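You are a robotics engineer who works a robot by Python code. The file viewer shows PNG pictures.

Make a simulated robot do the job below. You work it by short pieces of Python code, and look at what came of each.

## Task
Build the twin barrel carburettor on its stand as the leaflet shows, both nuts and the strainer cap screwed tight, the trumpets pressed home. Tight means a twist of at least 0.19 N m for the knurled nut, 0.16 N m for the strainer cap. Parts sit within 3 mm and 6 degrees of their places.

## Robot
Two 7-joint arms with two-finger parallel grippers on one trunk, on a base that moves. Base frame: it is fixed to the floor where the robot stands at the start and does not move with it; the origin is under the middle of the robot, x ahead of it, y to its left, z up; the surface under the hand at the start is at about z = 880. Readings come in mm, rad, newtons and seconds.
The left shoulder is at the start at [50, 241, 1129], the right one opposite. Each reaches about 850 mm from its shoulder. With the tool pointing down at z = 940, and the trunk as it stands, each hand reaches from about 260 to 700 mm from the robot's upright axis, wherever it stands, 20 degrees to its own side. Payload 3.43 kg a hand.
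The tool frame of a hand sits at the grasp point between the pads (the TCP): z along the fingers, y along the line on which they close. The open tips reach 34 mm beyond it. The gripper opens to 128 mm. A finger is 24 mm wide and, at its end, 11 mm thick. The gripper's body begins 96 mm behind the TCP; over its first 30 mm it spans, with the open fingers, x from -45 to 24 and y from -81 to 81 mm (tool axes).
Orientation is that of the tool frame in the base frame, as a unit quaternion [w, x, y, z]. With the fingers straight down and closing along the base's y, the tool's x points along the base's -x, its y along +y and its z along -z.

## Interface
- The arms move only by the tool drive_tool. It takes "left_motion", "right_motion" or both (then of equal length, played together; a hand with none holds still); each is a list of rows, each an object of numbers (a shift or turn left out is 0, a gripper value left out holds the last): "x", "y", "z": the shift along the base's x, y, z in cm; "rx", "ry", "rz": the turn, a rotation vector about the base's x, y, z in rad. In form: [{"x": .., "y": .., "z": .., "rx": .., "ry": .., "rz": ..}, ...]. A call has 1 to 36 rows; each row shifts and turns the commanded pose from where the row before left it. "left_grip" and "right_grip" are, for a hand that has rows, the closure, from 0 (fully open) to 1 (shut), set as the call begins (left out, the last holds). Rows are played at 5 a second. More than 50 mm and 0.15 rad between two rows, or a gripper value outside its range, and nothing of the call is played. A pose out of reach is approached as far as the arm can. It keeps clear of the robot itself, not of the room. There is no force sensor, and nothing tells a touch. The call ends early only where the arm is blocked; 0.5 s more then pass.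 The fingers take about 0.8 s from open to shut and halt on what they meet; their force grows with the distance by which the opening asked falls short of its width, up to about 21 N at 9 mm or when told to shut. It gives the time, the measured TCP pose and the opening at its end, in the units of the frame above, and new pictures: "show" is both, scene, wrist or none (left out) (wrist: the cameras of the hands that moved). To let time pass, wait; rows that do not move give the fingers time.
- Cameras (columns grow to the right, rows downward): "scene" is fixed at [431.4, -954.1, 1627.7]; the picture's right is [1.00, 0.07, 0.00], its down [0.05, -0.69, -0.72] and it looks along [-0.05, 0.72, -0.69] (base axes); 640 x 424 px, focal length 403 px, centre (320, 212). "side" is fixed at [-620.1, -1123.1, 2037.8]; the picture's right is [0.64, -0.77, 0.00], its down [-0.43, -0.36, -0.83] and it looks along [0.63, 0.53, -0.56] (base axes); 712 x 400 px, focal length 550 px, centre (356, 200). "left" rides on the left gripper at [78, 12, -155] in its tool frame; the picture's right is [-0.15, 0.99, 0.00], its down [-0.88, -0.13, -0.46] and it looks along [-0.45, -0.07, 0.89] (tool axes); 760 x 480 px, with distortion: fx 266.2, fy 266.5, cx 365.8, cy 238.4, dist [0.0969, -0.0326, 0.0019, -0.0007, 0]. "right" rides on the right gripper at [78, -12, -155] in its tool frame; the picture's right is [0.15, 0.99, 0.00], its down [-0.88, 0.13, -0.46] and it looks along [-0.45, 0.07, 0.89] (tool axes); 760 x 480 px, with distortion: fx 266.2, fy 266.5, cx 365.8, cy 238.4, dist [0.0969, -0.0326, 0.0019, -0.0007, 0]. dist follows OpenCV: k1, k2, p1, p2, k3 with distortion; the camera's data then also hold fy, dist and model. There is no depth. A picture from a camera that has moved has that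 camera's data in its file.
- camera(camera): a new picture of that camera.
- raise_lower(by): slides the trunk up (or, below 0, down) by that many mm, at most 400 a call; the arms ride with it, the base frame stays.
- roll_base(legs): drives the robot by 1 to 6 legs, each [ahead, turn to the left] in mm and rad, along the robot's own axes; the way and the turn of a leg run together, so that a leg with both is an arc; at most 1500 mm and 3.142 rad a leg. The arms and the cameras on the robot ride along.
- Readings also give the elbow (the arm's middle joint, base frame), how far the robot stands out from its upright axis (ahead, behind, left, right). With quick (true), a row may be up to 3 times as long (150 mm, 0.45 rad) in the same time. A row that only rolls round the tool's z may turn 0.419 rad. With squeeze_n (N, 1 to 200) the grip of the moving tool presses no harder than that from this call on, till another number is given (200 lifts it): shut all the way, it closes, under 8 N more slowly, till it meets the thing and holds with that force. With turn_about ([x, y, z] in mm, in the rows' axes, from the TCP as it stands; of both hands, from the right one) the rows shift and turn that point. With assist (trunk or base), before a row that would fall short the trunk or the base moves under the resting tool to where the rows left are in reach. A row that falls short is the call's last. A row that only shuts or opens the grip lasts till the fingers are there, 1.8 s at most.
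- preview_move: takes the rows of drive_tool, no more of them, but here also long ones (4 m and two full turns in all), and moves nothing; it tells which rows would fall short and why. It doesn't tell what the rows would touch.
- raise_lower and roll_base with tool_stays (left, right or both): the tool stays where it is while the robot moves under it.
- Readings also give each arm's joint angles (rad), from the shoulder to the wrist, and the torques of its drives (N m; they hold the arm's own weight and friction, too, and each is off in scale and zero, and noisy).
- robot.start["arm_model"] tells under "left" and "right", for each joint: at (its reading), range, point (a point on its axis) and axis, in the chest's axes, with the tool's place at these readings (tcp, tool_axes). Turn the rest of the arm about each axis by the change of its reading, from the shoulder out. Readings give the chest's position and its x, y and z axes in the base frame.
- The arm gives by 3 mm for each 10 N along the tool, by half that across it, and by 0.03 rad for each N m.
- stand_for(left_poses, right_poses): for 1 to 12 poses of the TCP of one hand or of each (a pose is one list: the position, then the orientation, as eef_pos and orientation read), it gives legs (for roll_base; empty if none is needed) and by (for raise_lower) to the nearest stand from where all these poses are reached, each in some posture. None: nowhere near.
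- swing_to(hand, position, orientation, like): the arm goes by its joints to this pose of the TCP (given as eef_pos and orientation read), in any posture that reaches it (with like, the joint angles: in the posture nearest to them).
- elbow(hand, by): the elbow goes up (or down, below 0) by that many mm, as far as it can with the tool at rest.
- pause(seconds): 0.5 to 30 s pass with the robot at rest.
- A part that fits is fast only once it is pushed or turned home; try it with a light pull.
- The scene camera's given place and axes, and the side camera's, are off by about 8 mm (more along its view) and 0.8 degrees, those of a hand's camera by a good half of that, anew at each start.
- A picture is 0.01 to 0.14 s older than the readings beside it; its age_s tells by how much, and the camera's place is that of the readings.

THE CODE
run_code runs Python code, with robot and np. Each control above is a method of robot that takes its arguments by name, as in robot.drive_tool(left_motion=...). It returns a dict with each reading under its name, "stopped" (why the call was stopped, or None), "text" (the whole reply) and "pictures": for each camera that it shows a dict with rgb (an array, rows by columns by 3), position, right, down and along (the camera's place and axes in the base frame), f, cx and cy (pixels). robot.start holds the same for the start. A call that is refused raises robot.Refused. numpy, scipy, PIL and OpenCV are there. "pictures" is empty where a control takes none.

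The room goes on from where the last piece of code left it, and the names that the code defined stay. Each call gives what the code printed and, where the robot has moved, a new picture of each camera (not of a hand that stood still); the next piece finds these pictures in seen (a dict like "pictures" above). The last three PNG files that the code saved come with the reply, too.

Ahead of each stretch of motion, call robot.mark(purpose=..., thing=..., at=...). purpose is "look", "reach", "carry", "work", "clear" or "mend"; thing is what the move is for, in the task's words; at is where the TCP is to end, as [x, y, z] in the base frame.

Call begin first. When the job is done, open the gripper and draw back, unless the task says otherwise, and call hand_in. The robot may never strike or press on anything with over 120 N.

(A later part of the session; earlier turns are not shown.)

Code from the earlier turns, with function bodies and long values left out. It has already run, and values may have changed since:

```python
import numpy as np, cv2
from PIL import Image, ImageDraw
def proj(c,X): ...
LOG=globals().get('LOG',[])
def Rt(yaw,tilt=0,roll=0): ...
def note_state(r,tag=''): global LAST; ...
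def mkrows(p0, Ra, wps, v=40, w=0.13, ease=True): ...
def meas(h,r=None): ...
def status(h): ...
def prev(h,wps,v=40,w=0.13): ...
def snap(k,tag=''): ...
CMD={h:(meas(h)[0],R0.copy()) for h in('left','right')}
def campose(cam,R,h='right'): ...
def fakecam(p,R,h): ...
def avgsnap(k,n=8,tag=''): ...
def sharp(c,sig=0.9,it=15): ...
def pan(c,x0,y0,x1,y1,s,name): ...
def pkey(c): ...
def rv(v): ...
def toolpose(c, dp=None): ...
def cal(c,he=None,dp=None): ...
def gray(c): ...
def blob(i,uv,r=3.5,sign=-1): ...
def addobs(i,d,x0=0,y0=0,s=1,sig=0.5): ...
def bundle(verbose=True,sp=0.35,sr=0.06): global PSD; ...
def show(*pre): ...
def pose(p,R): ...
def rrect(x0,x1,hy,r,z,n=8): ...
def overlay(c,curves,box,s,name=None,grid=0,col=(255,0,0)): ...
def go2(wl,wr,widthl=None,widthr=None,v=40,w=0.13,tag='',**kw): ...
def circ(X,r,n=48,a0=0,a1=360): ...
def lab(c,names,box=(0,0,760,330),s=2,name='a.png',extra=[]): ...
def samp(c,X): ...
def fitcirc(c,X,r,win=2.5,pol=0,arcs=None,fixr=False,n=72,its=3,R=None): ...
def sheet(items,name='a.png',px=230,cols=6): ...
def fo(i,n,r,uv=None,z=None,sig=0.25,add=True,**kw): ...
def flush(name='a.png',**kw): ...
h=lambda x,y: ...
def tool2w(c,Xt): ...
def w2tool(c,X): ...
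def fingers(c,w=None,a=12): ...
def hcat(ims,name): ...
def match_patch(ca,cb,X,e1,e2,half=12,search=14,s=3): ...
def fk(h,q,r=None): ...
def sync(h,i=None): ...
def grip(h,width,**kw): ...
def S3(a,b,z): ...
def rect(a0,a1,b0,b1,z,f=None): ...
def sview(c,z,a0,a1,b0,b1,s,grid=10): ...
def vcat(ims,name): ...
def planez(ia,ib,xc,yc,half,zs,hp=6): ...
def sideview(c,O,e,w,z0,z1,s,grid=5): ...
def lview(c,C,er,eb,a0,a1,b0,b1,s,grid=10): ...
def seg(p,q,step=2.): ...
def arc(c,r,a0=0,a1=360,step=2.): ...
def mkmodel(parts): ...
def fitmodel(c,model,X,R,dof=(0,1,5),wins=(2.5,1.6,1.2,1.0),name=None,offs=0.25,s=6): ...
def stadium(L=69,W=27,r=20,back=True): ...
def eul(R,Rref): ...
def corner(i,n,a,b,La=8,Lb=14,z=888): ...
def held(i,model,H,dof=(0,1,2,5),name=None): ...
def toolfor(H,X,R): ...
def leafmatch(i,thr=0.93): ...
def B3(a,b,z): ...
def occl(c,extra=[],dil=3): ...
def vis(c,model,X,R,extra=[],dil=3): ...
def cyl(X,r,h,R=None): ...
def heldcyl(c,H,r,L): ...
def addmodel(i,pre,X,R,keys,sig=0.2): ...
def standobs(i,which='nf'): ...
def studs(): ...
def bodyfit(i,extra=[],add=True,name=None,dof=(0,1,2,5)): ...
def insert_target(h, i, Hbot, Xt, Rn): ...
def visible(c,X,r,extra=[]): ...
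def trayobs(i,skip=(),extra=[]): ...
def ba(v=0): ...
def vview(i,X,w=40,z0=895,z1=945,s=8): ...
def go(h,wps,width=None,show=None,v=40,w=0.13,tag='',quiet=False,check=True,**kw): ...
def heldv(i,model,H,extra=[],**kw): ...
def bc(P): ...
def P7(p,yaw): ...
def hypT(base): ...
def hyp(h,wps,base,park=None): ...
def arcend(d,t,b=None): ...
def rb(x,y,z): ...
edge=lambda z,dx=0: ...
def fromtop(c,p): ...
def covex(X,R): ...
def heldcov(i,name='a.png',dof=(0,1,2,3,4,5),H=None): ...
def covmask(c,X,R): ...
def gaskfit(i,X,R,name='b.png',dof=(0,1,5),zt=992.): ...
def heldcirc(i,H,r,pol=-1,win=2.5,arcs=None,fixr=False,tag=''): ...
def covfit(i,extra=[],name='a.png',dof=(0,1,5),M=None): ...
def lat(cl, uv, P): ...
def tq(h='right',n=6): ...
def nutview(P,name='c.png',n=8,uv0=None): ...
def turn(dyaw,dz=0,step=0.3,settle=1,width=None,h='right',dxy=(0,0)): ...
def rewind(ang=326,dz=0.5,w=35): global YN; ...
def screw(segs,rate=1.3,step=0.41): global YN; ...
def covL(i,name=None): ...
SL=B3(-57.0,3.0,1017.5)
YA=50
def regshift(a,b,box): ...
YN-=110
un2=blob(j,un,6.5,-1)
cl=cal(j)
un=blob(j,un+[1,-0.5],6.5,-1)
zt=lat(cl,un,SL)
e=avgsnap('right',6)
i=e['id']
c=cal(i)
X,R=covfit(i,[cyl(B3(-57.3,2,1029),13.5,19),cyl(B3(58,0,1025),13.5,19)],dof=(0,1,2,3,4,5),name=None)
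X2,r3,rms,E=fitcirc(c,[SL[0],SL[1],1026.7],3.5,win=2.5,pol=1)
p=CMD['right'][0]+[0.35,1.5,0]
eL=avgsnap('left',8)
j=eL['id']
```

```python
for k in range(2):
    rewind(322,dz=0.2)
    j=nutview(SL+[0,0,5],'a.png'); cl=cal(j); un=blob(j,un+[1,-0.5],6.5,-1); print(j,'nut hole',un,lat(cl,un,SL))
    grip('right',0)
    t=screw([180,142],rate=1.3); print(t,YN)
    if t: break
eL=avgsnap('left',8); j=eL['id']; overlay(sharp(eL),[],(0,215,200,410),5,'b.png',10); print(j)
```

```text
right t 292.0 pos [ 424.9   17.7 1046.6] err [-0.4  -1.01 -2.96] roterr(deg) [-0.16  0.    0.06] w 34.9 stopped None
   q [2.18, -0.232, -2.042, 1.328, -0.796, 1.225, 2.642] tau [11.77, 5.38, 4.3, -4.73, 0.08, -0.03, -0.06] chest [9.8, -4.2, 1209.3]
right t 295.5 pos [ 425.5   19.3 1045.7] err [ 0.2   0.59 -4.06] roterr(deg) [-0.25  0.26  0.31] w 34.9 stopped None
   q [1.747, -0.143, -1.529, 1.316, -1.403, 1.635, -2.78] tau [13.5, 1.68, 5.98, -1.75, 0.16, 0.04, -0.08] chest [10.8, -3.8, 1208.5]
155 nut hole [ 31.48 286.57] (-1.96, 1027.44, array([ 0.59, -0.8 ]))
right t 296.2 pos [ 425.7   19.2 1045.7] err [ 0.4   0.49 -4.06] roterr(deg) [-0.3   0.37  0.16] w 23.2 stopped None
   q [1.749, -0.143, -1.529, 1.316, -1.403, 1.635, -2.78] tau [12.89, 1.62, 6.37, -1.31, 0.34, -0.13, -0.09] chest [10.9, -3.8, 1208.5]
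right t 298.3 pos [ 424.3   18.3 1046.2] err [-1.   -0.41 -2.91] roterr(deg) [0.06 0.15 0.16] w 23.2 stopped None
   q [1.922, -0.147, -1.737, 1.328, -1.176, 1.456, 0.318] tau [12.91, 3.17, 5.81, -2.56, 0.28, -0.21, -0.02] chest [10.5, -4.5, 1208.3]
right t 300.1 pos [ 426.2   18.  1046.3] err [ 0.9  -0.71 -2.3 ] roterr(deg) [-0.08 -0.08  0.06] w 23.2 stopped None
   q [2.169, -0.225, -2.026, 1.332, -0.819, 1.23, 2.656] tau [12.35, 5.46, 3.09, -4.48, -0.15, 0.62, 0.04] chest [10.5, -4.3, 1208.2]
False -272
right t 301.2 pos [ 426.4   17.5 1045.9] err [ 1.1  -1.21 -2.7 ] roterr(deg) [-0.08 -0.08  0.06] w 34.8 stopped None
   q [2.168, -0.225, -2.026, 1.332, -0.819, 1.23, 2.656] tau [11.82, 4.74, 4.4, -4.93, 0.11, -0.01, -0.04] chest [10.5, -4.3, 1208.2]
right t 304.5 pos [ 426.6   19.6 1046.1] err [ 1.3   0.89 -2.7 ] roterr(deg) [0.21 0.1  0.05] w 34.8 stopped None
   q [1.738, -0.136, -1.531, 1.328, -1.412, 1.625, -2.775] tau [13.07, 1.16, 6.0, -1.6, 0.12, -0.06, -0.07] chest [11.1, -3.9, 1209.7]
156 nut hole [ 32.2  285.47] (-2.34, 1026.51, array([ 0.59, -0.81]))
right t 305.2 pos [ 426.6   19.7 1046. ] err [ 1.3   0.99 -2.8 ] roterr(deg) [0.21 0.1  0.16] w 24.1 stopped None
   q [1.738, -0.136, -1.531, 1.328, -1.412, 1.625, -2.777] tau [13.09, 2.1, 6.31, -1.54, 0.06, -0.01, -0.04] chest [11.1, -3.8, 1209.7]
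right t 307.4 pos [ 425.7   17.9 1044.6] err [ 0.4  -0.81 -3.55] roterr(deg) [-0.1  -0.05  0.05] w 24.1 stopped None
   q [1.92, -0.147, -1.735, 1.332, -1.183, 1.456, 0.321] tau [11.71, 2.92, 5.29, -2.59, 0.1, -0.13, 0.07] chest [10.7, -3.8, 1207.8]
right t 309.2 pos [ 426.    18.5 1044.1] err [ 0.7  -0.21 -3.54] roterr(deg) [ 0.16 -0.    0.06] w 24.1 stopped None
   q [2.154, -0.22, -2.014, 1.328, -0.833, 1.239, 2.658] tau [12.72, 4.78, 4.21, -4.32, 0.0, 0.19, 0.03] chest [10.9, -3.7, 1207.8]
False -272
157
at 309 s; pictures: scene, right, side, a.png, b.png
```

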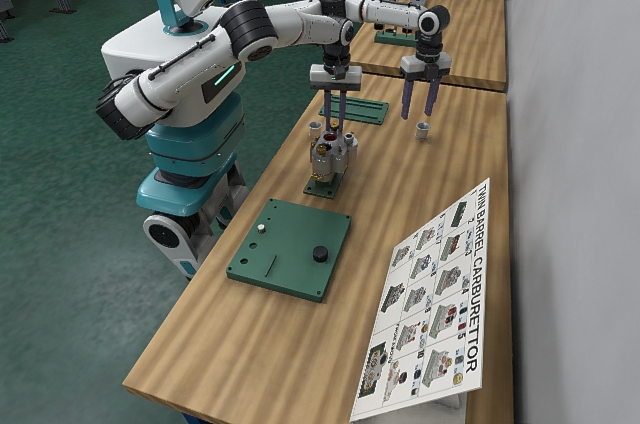

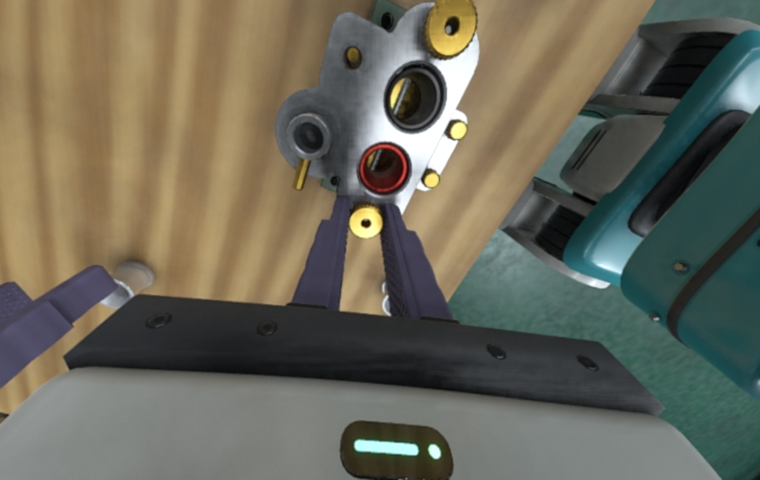

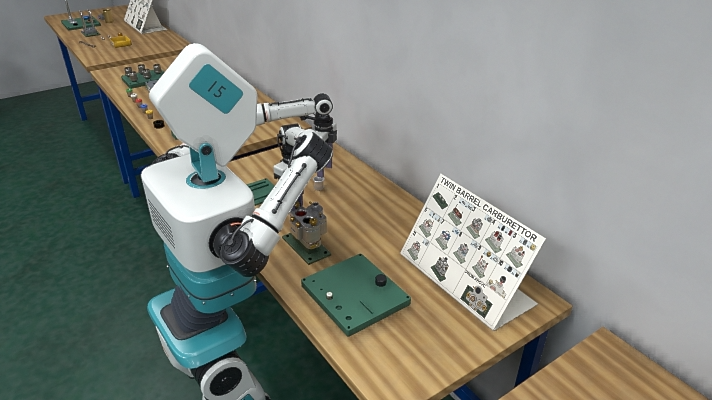

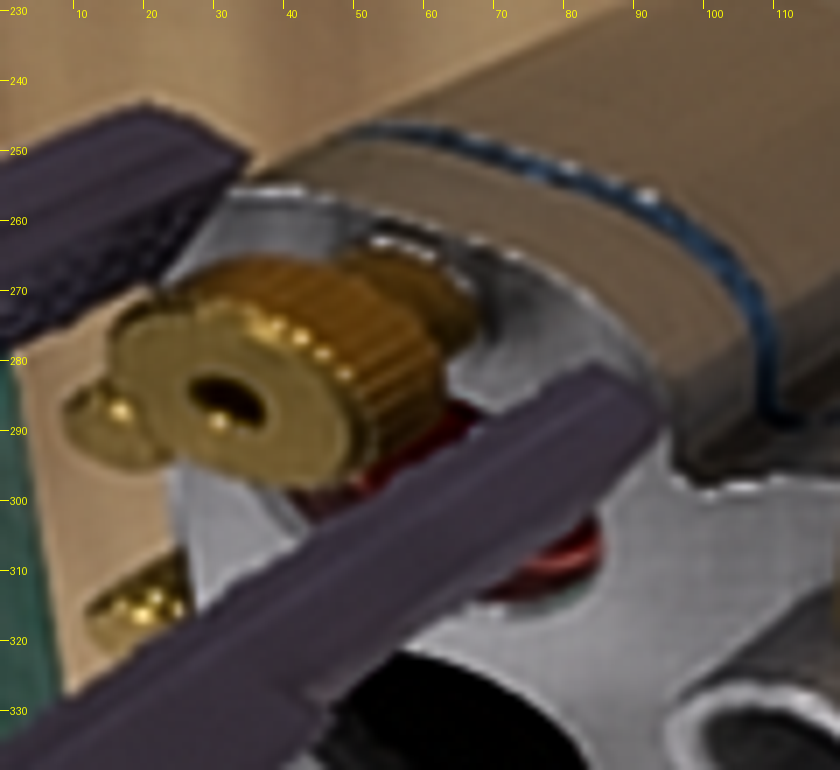

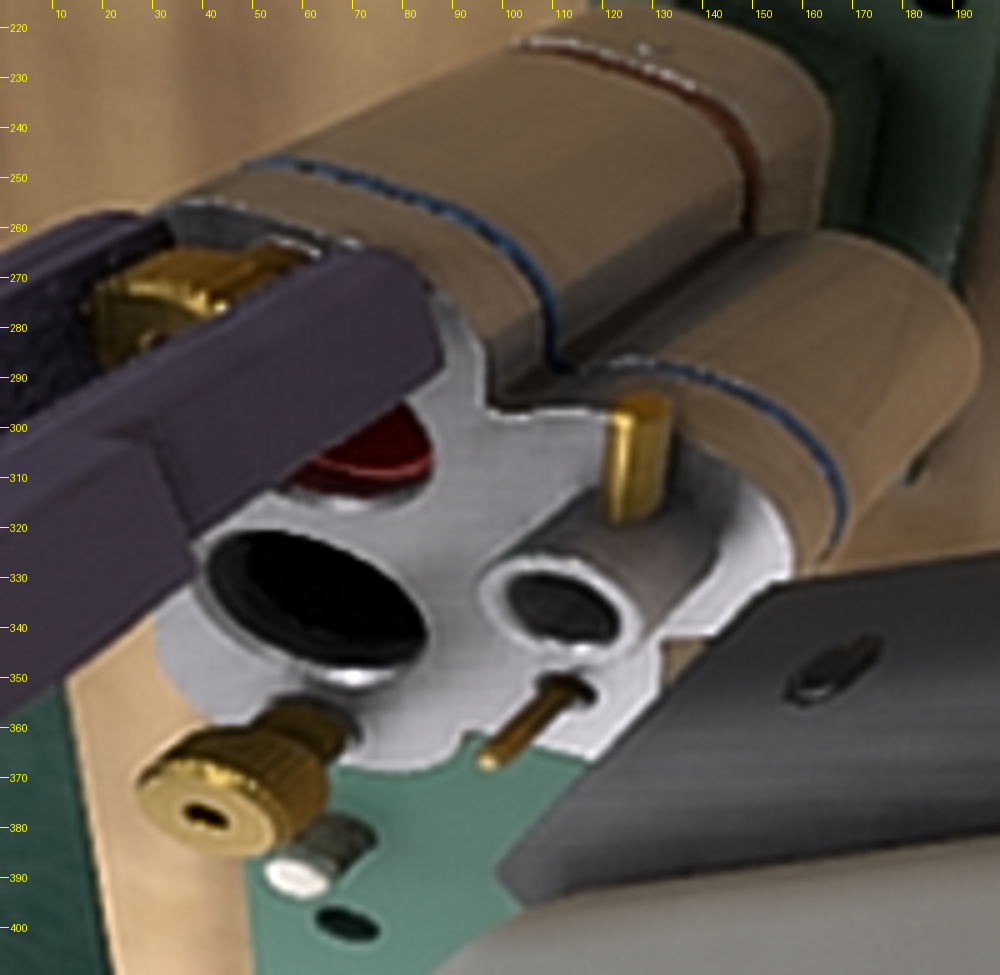

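```python
def knurl():
    e=avgsnap('right',6); return Image.fromarray(sharp(e)['rgb'][195:245,340:392]).resize((416,400),Image.LANCZOS)
rewind(322,dz=0.6)
j=nutview(SL+[0,0,5],'a.png'); cl=cal(j); un=blob(j,un+[1,-0.5],6.5,-1); print(j,'nut hole',un,lat(cl,un,SL))
grip('right',0); K=[knurl()]
for a in (110,70,70,72):
    turn(-a,-1.1*a/360,step=0.3,settle=0); YN-=a; K.append(knurl())
    if LAST['right_joint torques'][6]>0.3: break
hcat(K,'c.png'); print(YN)
eL=avgsnap('left',8); j=eL['id']; overlay(sharp(eL),[],(0,215,200,410),5,'b.png',10); print(j)
```

```text
right t 310.0 pos [ 425.9   17.2 1043.5] err [ 0.6  -1.51 -4.14] roterr(deg) [ 0.16 -0.    0.22] w 35.2 stopped None
   q [2.154, -0.216, -2.016, 1.33, -0.834, 1.239, 2.658] tau [12.23, 5.15, 4.43, -4.56, 0.1, -0.04, -0.06] chest [10.8, -3.8, 1207.9]
right t 313.3 pos [ 425.7   17.9 1043.7] err [ 0.4  -0.81 -4.54] roterr(deg) [-0.1   0.21  0.31] w 35.2 stopped None
   q [1.735, -0.141, -1.525, 1.323, -1.417, 1.635, -2.775] tau [13.49, 1.19, 5.95, -1.73, 0.09, 0.06, 0.01] chest [12.4, -5.0, 1208.7]
158 nut hole [ 33.94 284.95] (-2.03, 1025.52, array([ 0.59, -0.81]))
right t 314.0 pos [ 425.9   17.7 1043.7] err [ 0.6  -1.01 -4.54] roterr(deg) [-0.26  0.01  0.16] w 24.1 stopped None
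   q [1.735, -0.141, -1.525, 1.325, -1.417, 1.635, -2.775] tau [13.16, 1.37, 6.24, -1.26, 0.3, -0.09, -0.02] chest [12.4, -4.9, 1208.7]
right t 315.8 pos [ 425.9   17.5 1045.3] err [ 0.6  -1.21 -2.6 ] roterr(deg) [0.17 0.3  0.25] w 24.1 stopped None
   q [1.812, -0.134, -1.621, 1.33, -1.316, 1.548, -0.871] tau [13.34, 2.58, 5.81, -1.76, 0.2, -0.12, 0.06] chest [10.7, -4.2, 1210.9]
right t 317.1 pos [ 425.4   17.4 1045.2] err [ 0.1  -1.31 -2.49] roterr(deg) [ 0.1  -0.21  0.41] w 23.9 stopped None
   q [1.908, -0.14, -1.723, 1.339, -1.201, 1.459, 0.325] tau [13.04, 3.32, 5.2, -3.19, 0.05, 0.57, 0.13] chest [9.8, -4.4, 1207.0]
right t 318.5 pos [ 425.2   19.3 1044.6] err [-0.1   0.59 -2.87] roterr(deg) [ 0.34 -0.06  0.3 ] w 24.4 stopped None
   q [1.998, -0.159, -1.829, 1.335, -1.073, 1.372, 1.503] tau [14.0, 5.17, 5.25, -3.7, 0.1, 0.44, 0.09] chest [9.9, -4.4, 1207.0]
right t 319.9 pos [ 425.1   19.5 1044.4] err [-0.2   0.79 -2.85] roterr(deg) [-0.09 -0.24  0.3 ] w 23.8 stopped None
   q [2.145, -0.213, -2.002, 1.337, -0.859, 1.243, 2.67] tau [12.03, 5.16, 4.18, -3.17, 0.61, 0.43, 0.24] chest [10.7, -4.5, 1207.6]
-272
164
at 320 s; pictures: scene, side, a.png, b.png
```

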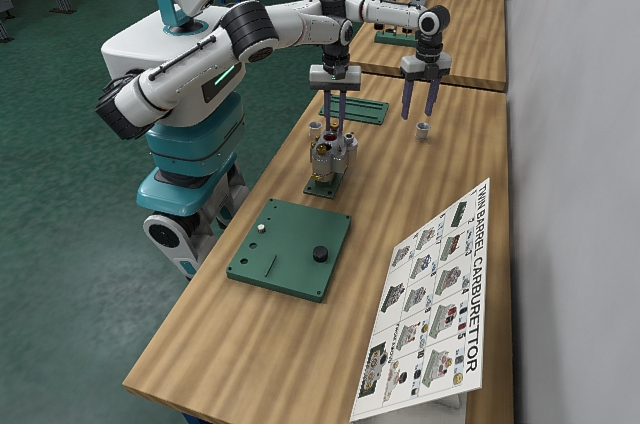

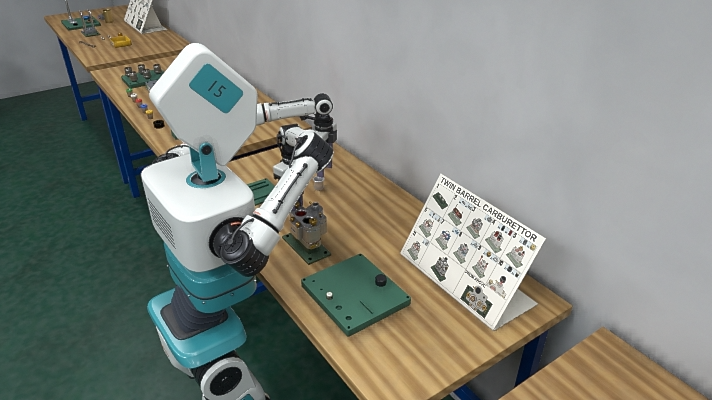

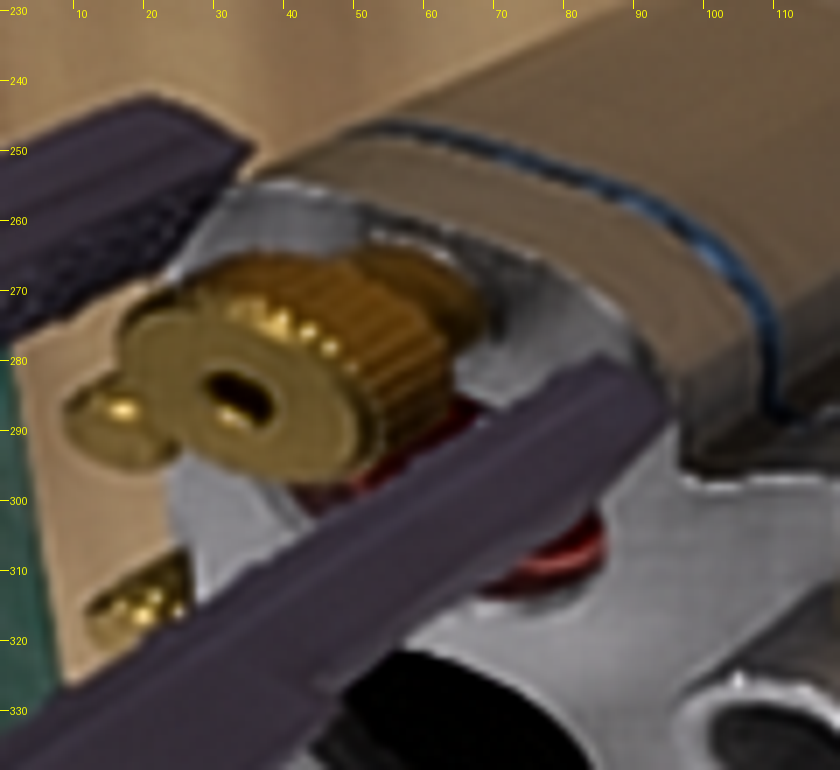

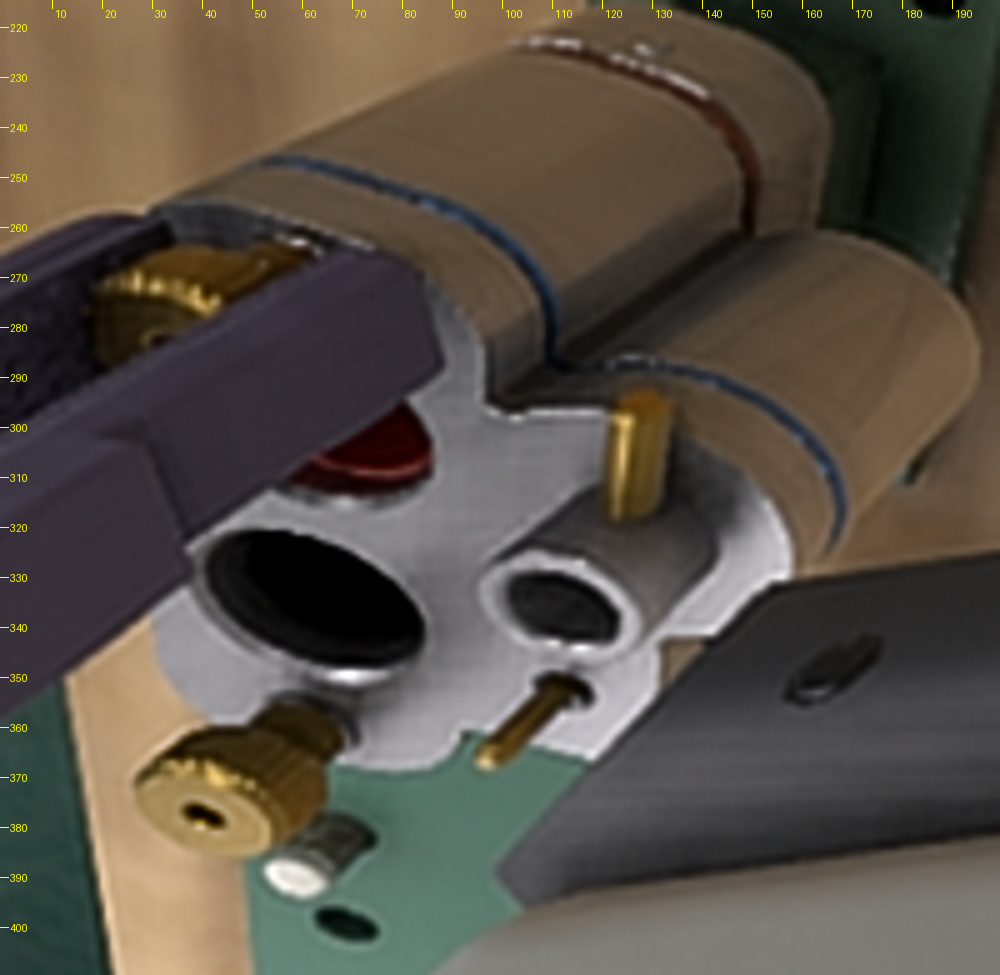

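```python
hcat([k.resize((333,320)) for k in K],'a.png')
T=[]
for k in range(5):
    r=robot.pause(seconds=0.5); note_state(r); T.append(r['right_joint torques'][6]); print(r['t'],r['right_joint torques'],r['right_joint angles'][6],r['right_grip_width'])
print(np.mean(T))
```

```text
320.4 [12.09, 4.51, 4.25, -3.19, 0.48, 0.45, 0.23] 2.674 23.6
320.9 [11.85, 4.82, 4.08, -3.25, 0.45, 0.5, 0.18] 2.676 23.6
321.4 [11.9, 4.91, 4.26, -3.42, 0.51, 0.54, 0.1] 2.676 23.6
321.9 [11.84, 4.69, 4.17, -3.66, 0.5, 0.57, 0.09] 2.676 23.6
322.4 [11.76, 4.68, 4.34, -3.39, 0.5, 0.53, 0.1] 2.676 23.6
0.13999999999999999
at 322 s; pictures: scene, side, a.png
```

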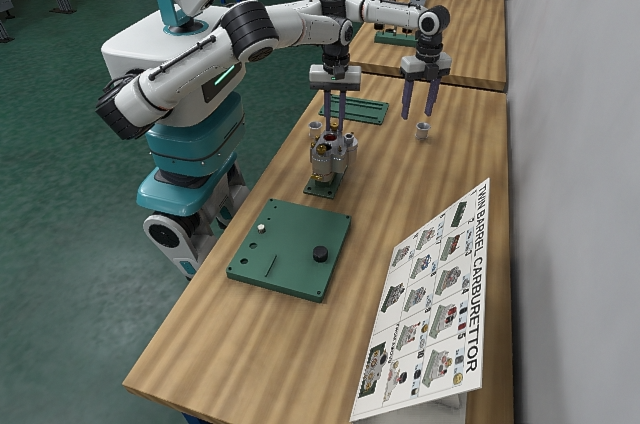

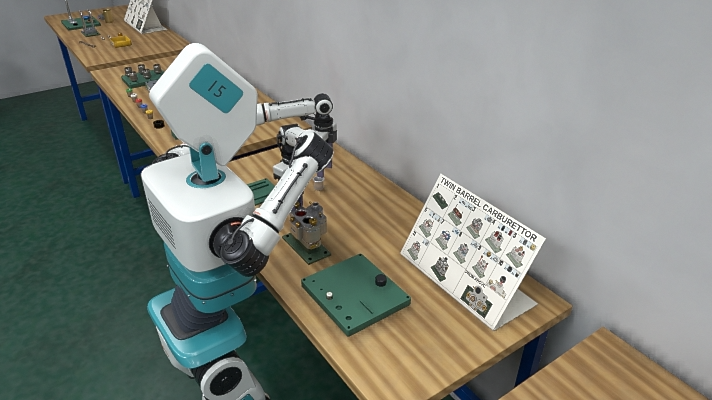

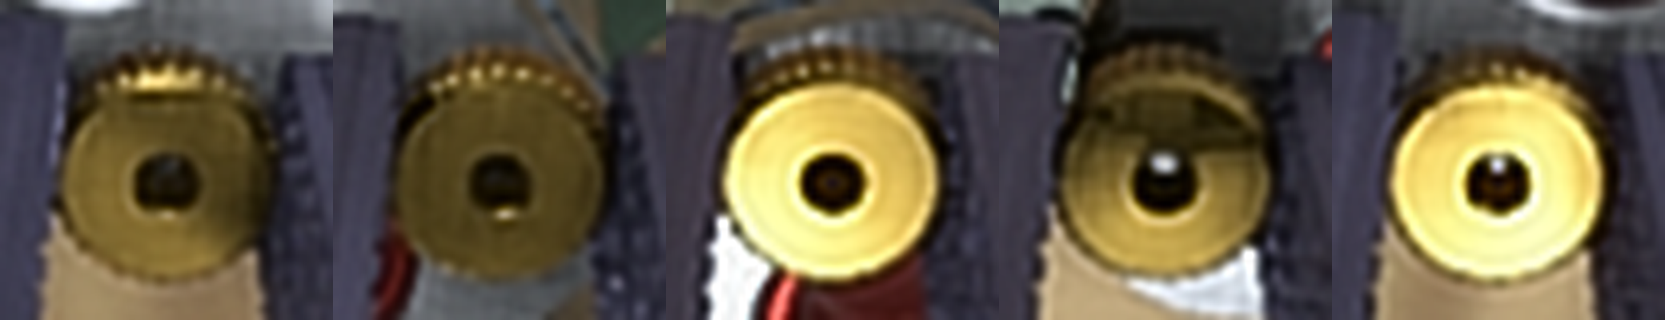

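```python
print(regshift(154,157,(18,262,48,280)),regshift(157,164,(18,262,48,280)))
for k in range(4):
    t0=LAST['t']; turn(-3.5,0,settle=0); YN-=3.5; print('   dt',round(LAST['t']-t0,2),'T7',LAST['right_joint torques'][6])
```

```text
[ 2.3 -1. ] [-0.39 -0.45]
right t 323.0 pos [ 425.2   19.3 1044.3] err [-0.1   0.59 -2.95] roterr(deg) [-0.08  0.08  0.72] w 23.7 stopped None
   q [2.147, -0.218, -2.009, 1.328, -0.846, 1.244, 2.717] tau [12.01, 5.69, 4.34, -4.39, 0.3, 0.04, 0.22] chest [10.4, -4.8, 1207.6]
   dt 0.6 T7 0.22
right t 323.6 pos [ 425.3   19.3 1044.3] err [ 0.    0.59 -2.95] roterr(deg) [0.   0.   0.56] w 23.9 stopped None
   q [2.154, -0.222, -2.018, 1.328, -0.834, 1.239, 2.772] tau [12.52, 4.67, 4.3, -4.34, 0.31, -0.03, 0.25] chest [10.5, -4.7, 1207.6]
   dt 0.6 T7 0.25
right t 324.1 pos [ 425.3   19.2 1044.3] err [ 0.    0.49 -2.95] roterr(deg) [0.   0.   0.73] w 23.8 stopped None
   q [2.161, -0.225, -2.026, 1.328, -0.822, 1.232, 2.827] tau [12.4, 4.87, 3.85, -4.5, 0.26, -0.13, 0.18] chest [10.4, -4.7, 1207.6]
   dt 0.5 T7 0.18
right t 324.7 pos [ 425.2   19.3 1044.3] err [-0.1   0.59 -2.95] roterr(deg) [0.   0.   0.47] w 23.9 stopped None
   q [2.169, -0.229, -2.035, 1.328, -0.81, 1.225, 2.885] tau [12.65, 4.75, 4.09, -4.61, 0.23, -0.14, 0.19] chest [10.4, -4.7, 1207.6]
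   dt 0.6 T7 0.19
at 325 s; pictures: scene, right, side
```

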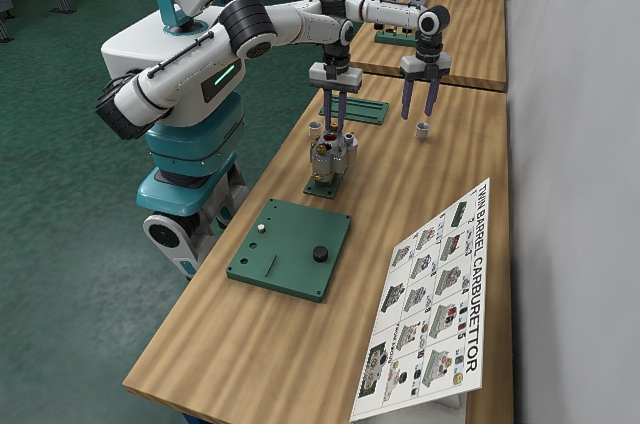

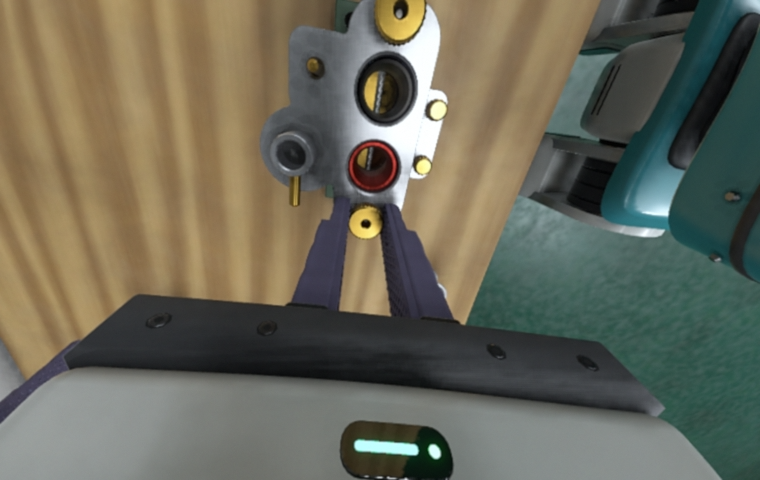

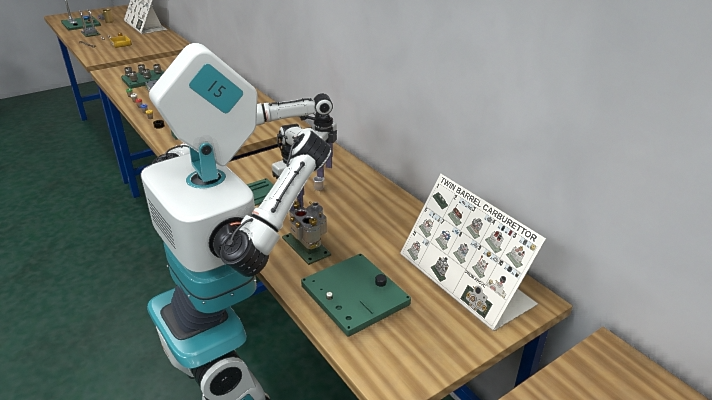

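```python
eL=avgsnap('left',16); j=eL['id']; eR_=avgsnap('right',16); i=eR_['id']; print(j,i)
def unroll(i,Xc,r,z0,z1,a0,a1,s=6,tool=False):
    c=cal(i); a=np.radians(np.arange(a0,a1,1/s)); z=np.arange(z1,z0,-0.05*2)
    A,Z=np.meshgrid(a,z); P=np.stack([Xc[0]+r*np.cos(A),Xc[1]+r*np.sin(A),Z],-1)
    if tool: P=tool2w(c,P.reshape(-1,3)).reshape(P.shape)
    uv=proj(c,P.reshape(-1,3)).astype(np.float32).reshape(A.shape+(2,))
    return Image.fromarray(cv2.remap(sharp(c)['rgb'],uv[...,0],uv[...,1],cv2.INTER_CUBIC))
ims=[overlay(sharp(LOG[k]),[],(14,258,64,292),16,None,5) for k in(164,j)]
hcat(ims,'a.png')
ims=[overlay(sharp(LOG[k]),[],(346,200,388,225),20,None,5) for k in(163,i)]
hcat(ims,'b.png'); print(LOG[163]['name'])
```

```text
165 166
right
at 325 s; pictures: a.png, b.png
```

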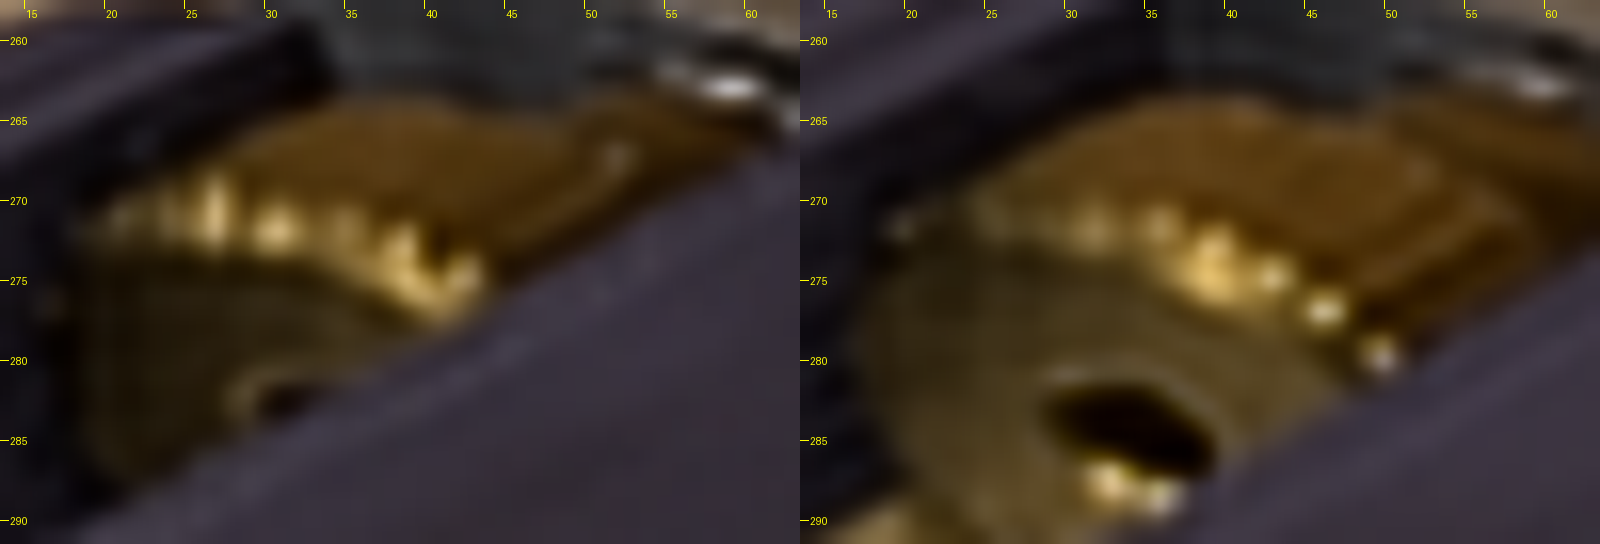

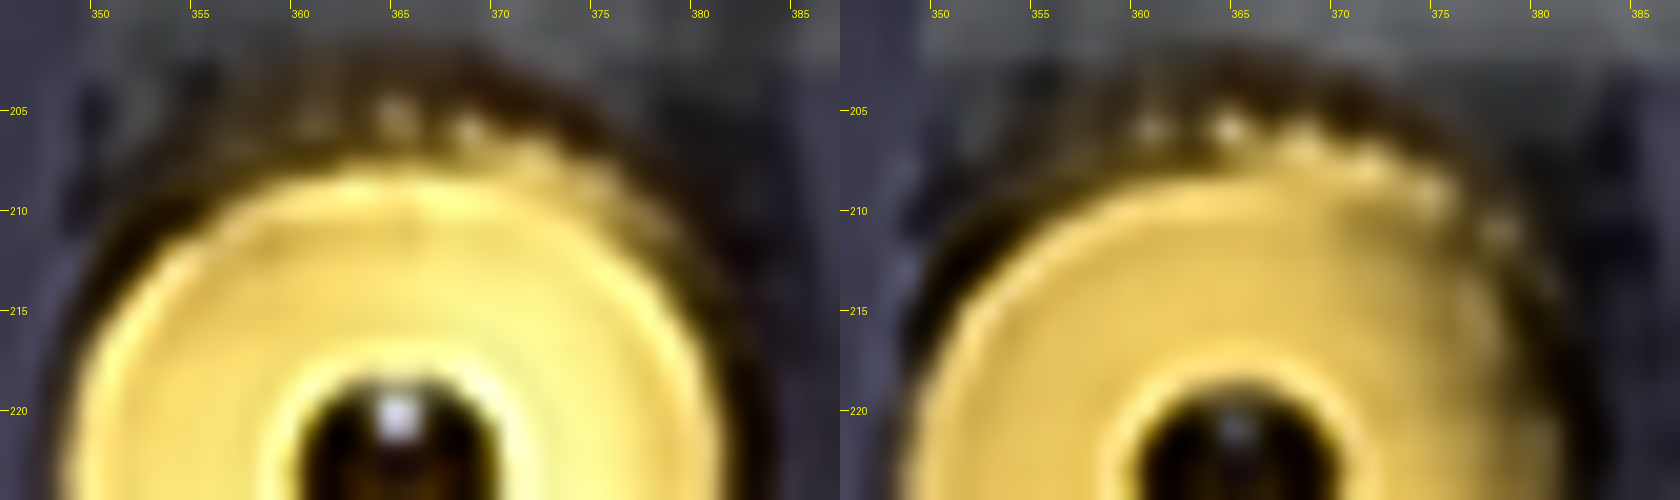

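```python
print(robot.preview_move(right_motion=[dict(rz=float(np.radians(-6)))])['text'][:150])
turn(-6,0,settle=0); YN-=6; print('T7',LAST['right_joint torques'][6])
eL=avgsnap('left',16); j2=eL['id']; eR_=avgsnap('right',16); i2=eR_['id']; print(j2,i2,regshift(165,j2,(60,225,150,262)))
hcat([overlay(sharp(LOG[k]),[],(14,258,64,292),16,None,5) for k in(165,j2)],'a.png')
hcat([overlay(sharp(LOG[k]),[],(346,200,388,225),20,None,5) for k in(166,i2)],'b.png')
```

```text
every row is in reach
right t 325.3 pos [ 425.2   19.2 1044.3] err [-0.1   0.49 -2.95] roterr(deg) [-0.09 -0.06  0.24] w 23.8 stopped None
   q [2.183, -0.234, -2.051, 1.333, -0.789, 1.211, 2.985] tau [12.03, 4.39, 4.06, -3.76, 0.68, 0.18, 0.09] chest [10.7, -4.7, 1207.6]
T7 0.09
167 168 [-0.2   0.15]
at 325 s; pictures: scene, right, side, a.png, b.png
```

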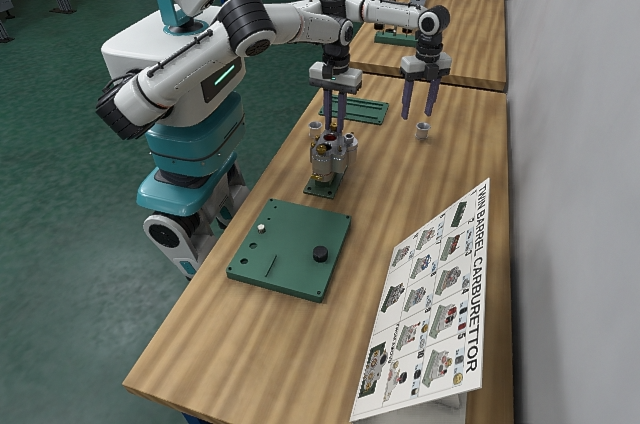

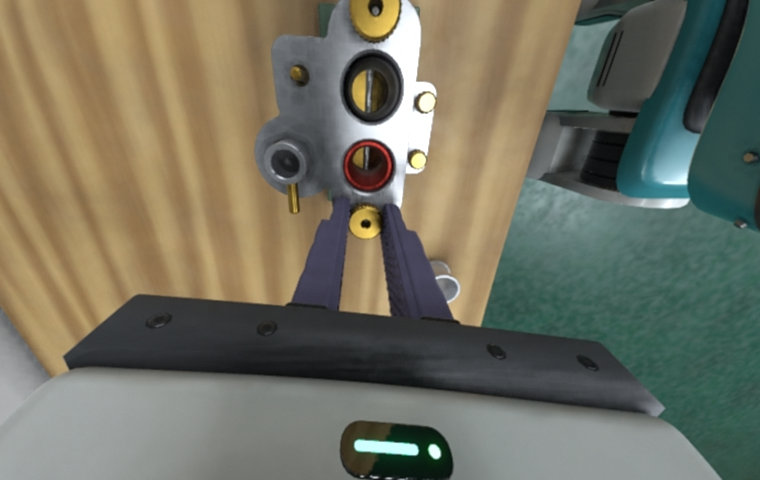

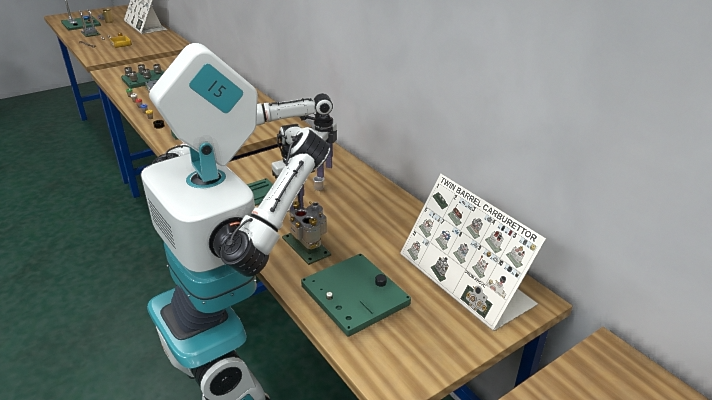

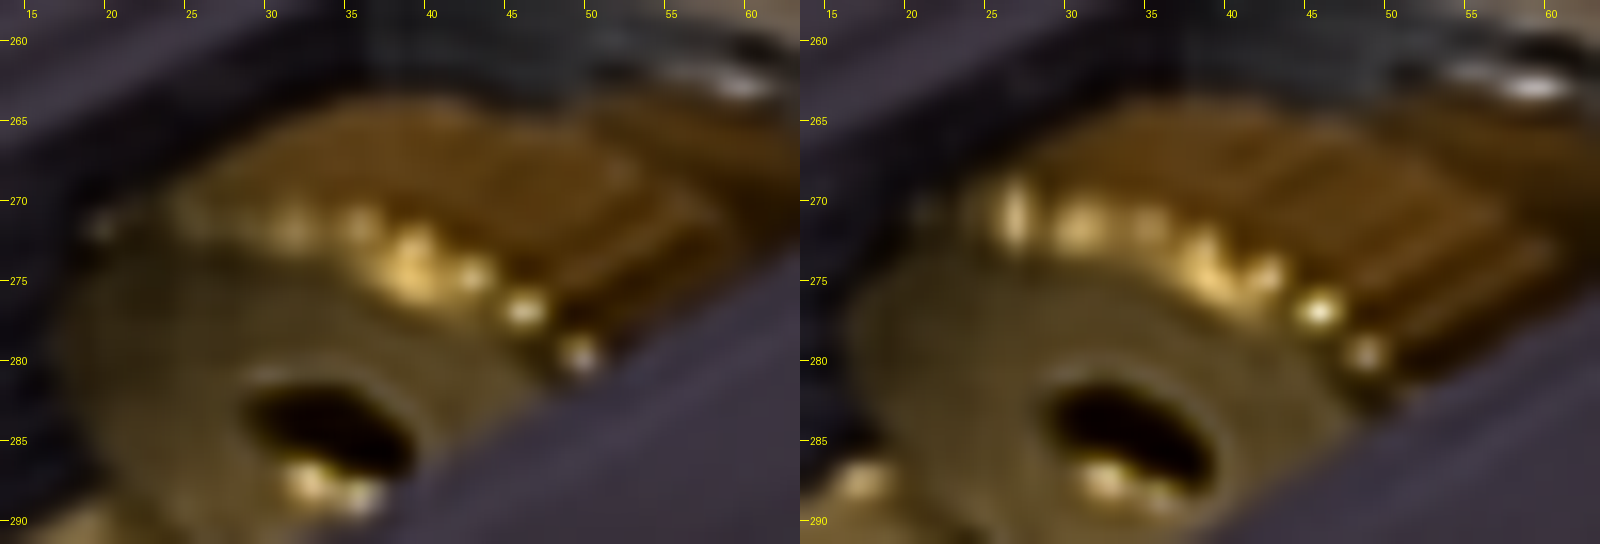

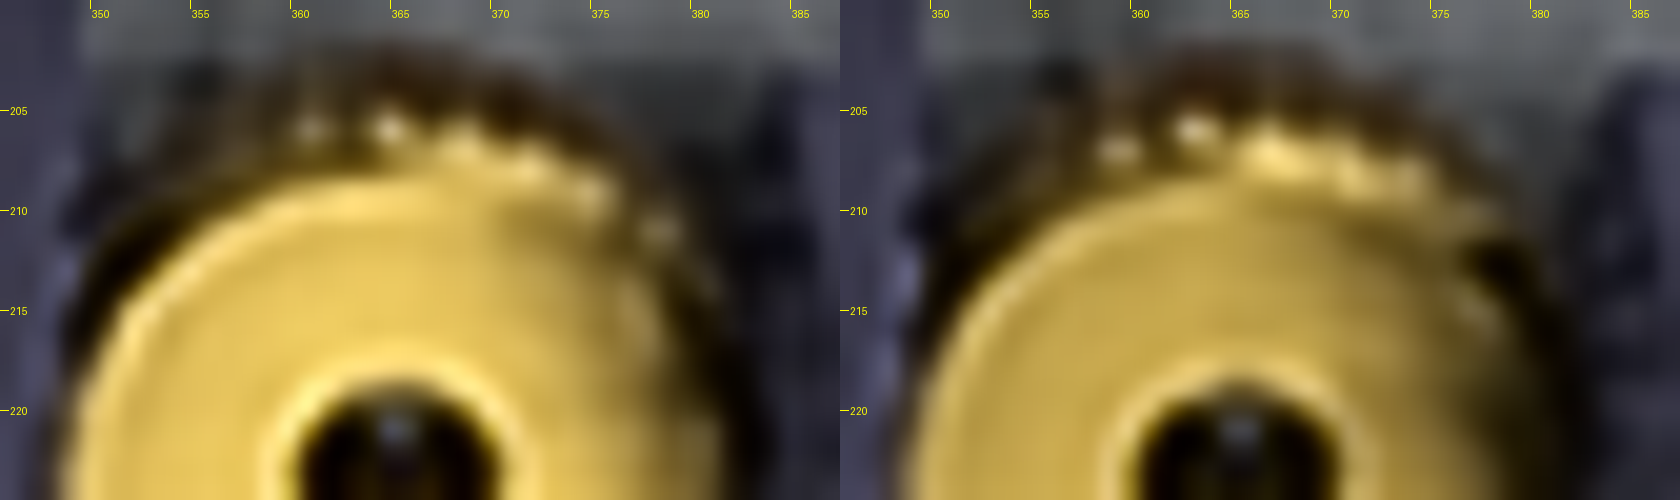

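```python
c=cal(168); X,R=covfit(168,[cyl(B3(-57.3,2,1025),13.5,19),cyl(B3(58,-1,1025),13.5,19)],dof=(0,1,2,3,4,5),name=None); print(bc(X+R@[-58,0,0]),bc(X+R@[58,0,0]))
pt,_=toolpose(LOG[168]); d=CMD['right'][0]-pt; print('cmd-read',d)
SRn=X+R@[58,0,0]; print(SRn)
robot.mark(purpose='clear',thing='knurled nut',at=[425.,18.,1072.])
grip('right',38)
p=CMD['right'][0]
go('right',[(p+[0,0,26],Rt(YN+17),13)],w=0.149,quiet=True)
robot.mark(purpose='reach',thing='knurled nut',at=[float(SRn[0]),float(SRn[1]),1045.])
YN=-150
go('right',[([SRn[0],SRn[1],1074],Rt(YN-17),20),([SRn[0],SRn[1],1064],Rt(YN),5),([SRn[0],SRn[1],1048],Rt(YN),8),([SRn[0],SRn[1],1048],Rt(YN))],w=0.149)
e=avgsnap('right',8); i=e['id']; c=cal(i); print(i)
X,R=covfit(i,[cyl(B3(-57.3,2,1025),13.5,19),cyl(B3(58,-1,1025),13.5,19)],dof=(0,1,2,3,4,5),name='a.png'); print(w2tool(c,X+R@[58,0,0]))
X2,r3,rms,E=fitcirc(c,X+R@[58,0,20],3.5,win=2.5,pol=1); print(X2,bc(X2),r3,w2tool(c,X2))
```

```text
fit med 0.16 px, ok 156/156, off [-0.1   1.33  0.03]
  cover [  -1.65   -1.13 1002.19] [-2.83 -3.65 -0.98]
[ -59.62   -0.33 1000.38] [  56.31   -1.93 1004.  ]
cmd-read [ 0.1  -0.49  2.95]
[ 392.76  -91.7  1004.  ]
right t 326.0 pos [ 424.8   19.2 1044.1] err [-0.5   0.49 -3.15] roterr(deg) [-0.09 -0.06  0.24] w 38.2 stopped None
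   q [2.183, -0.234, -2.051, 1.333, -0.789, 1.211, 2.985] tau [12.14, 5.25, 4.24, -4.7, 0.07, -0.04, -0.03] chest [10.4, -4.7, 1207.6]
right t 330.7 pos [ 393.4  -92.6 1045.4] err [ 0.64 -0.9  -2.6 ] roterr(deg) [-0.03  0.11  0.38] w 38.2 stopped None
   q [1.96, 0.223, -1.77, 1.73, -1.208, 1.415, 0.679] tau [12.56, 1.36, 5.9, -2.45, 0.03, -0.14, 0.02] chest [10.4, -4.7, 1207.8]
169
   fit med 0.12 px, ok 171/171, off [-0.06  1.18  0.07]
  cover [   0.29    0.28 1003.81] [-1.17 -1.31 -0.97]
[[-0.39  0.67 40.81]]
[ 394.05  -94.2  1024.6 ] [  58.4    -0.05 1024.6 ] 3.5732699181953067 [[-0.21  1.37 20.83]]
at 331 s; pictures: scene, right, side, a.png
```

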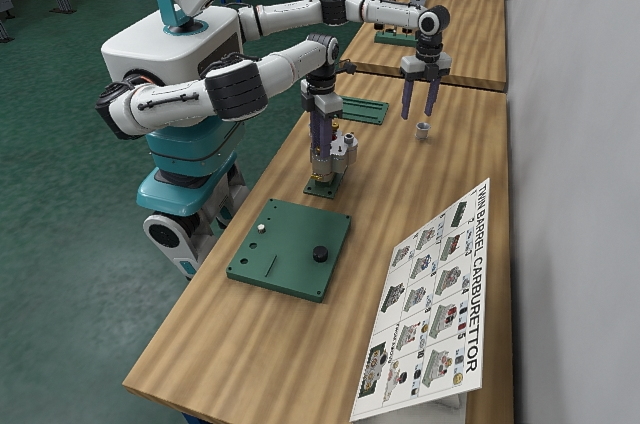

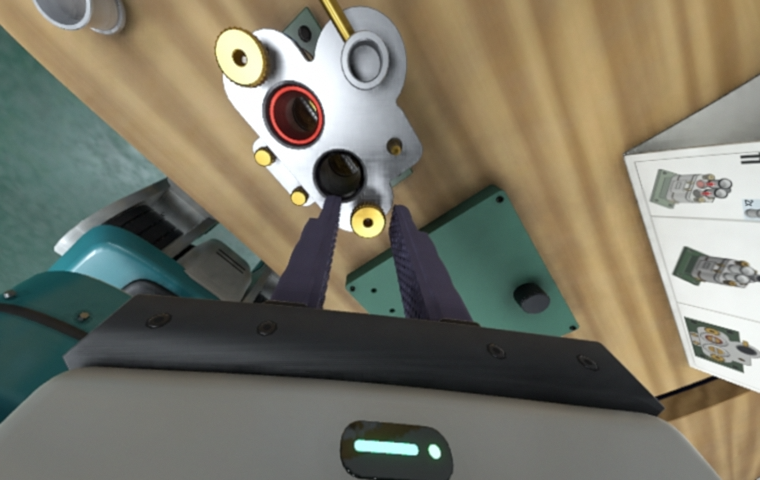

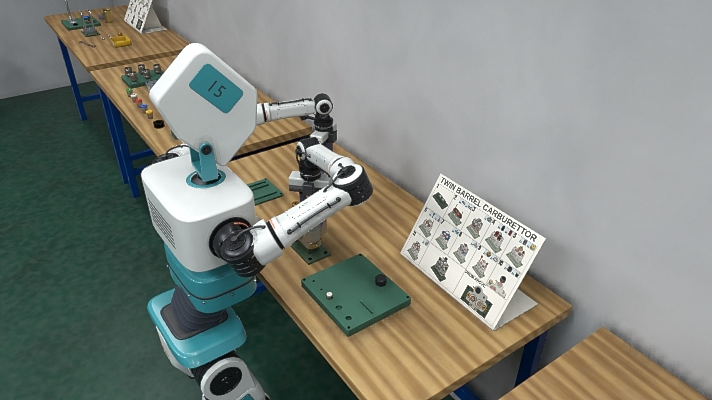

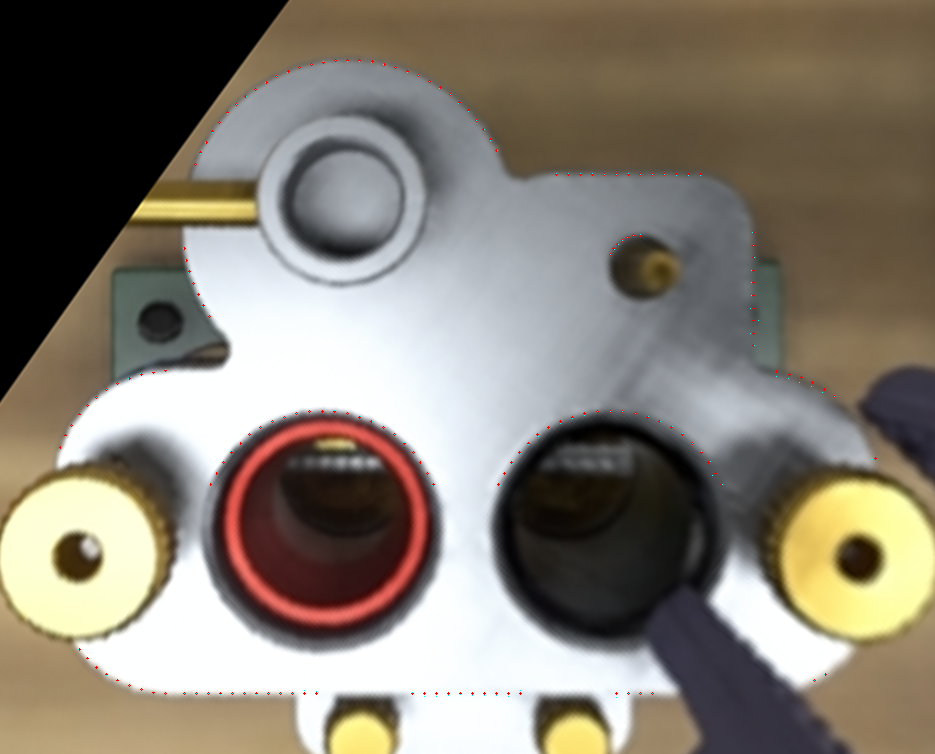

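```python
robot.mark(purpose='work',thing='knurled nut',at=[393.3,-92.5,1046.])
p=CMD['right'][0]+[0.45,-0.8,0]
go('right',[(p,None)]*4,width=0)
K=[avgsnap('right',12)['id']]; KL=[avgsnap('left',12)['id']]
for a in (30,6):
    turn(-a,0,step=0.27,settle=0); YN-=a; print('  T7',LAST['right_joint torques'][6]); K.append(avgsnap('right',12)['id']); KL.append(avgsnap('left',12)['id'])
hcat([overlay(sharp(LOG[k]),[],(346,200,388,225),14,None,5) for k in K],'b.png')
hcat([overlay(sharp(LOG[k]),[],(22,352,72,390),12,None,5) for k in KL],'a.png'); print(K,KL)
```

```text
right t 332.1 pos [ 393.2  -93.9 1046. ] err [-0.01 -1.4  -2.  ] roterr(deg) [-0.11 -0.03  0.38] w 23.9 stopped None
   q [1.962, 0.225, -1.768, 1.73, -1.208, 1.417, 0.677] tau [12.36, 0.49, 6.58, -2.7, 0.55, -0.28, -0.03] chest [10.5, -4.9, 1207.7]
right t 332.9 pos [ 393.5  -93.4 1045.5] err [ 0.29 -0.9  -2.5 ] roterr(deg) [-0.    0.11  0.34] w 24.2 stopped None
   q [2.002, 0.216, -1.815, 1.728, -1.168, 1.375, 1.182] tau [12.89, 1.42, 5.89, -2.96, 0.29, -0.27, 0.24] chest [10.3, -4.7, 1207.7]
  T7 0.24
right t 333.4 pos [ 393.7  -93.1 1046.5] err [ 0.49 -0.6  -1.5 ] roterr(deg) [0.01 0.11 0.27] w 24.3 stopped None
   q [2.011, 0.215, -1.826, 1.73, -1.161, 1.367, 1.286] tau [13.07, 1.32, 5.64, -3.14, 0.21, -0.14, 0.19] chest [10.4, -4.7, 1207.7]
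  T7 0.19
[170, 172, 174] [171, 173, 175]
at 333 s; pictures: scene, right, side, b.png, a.png
```

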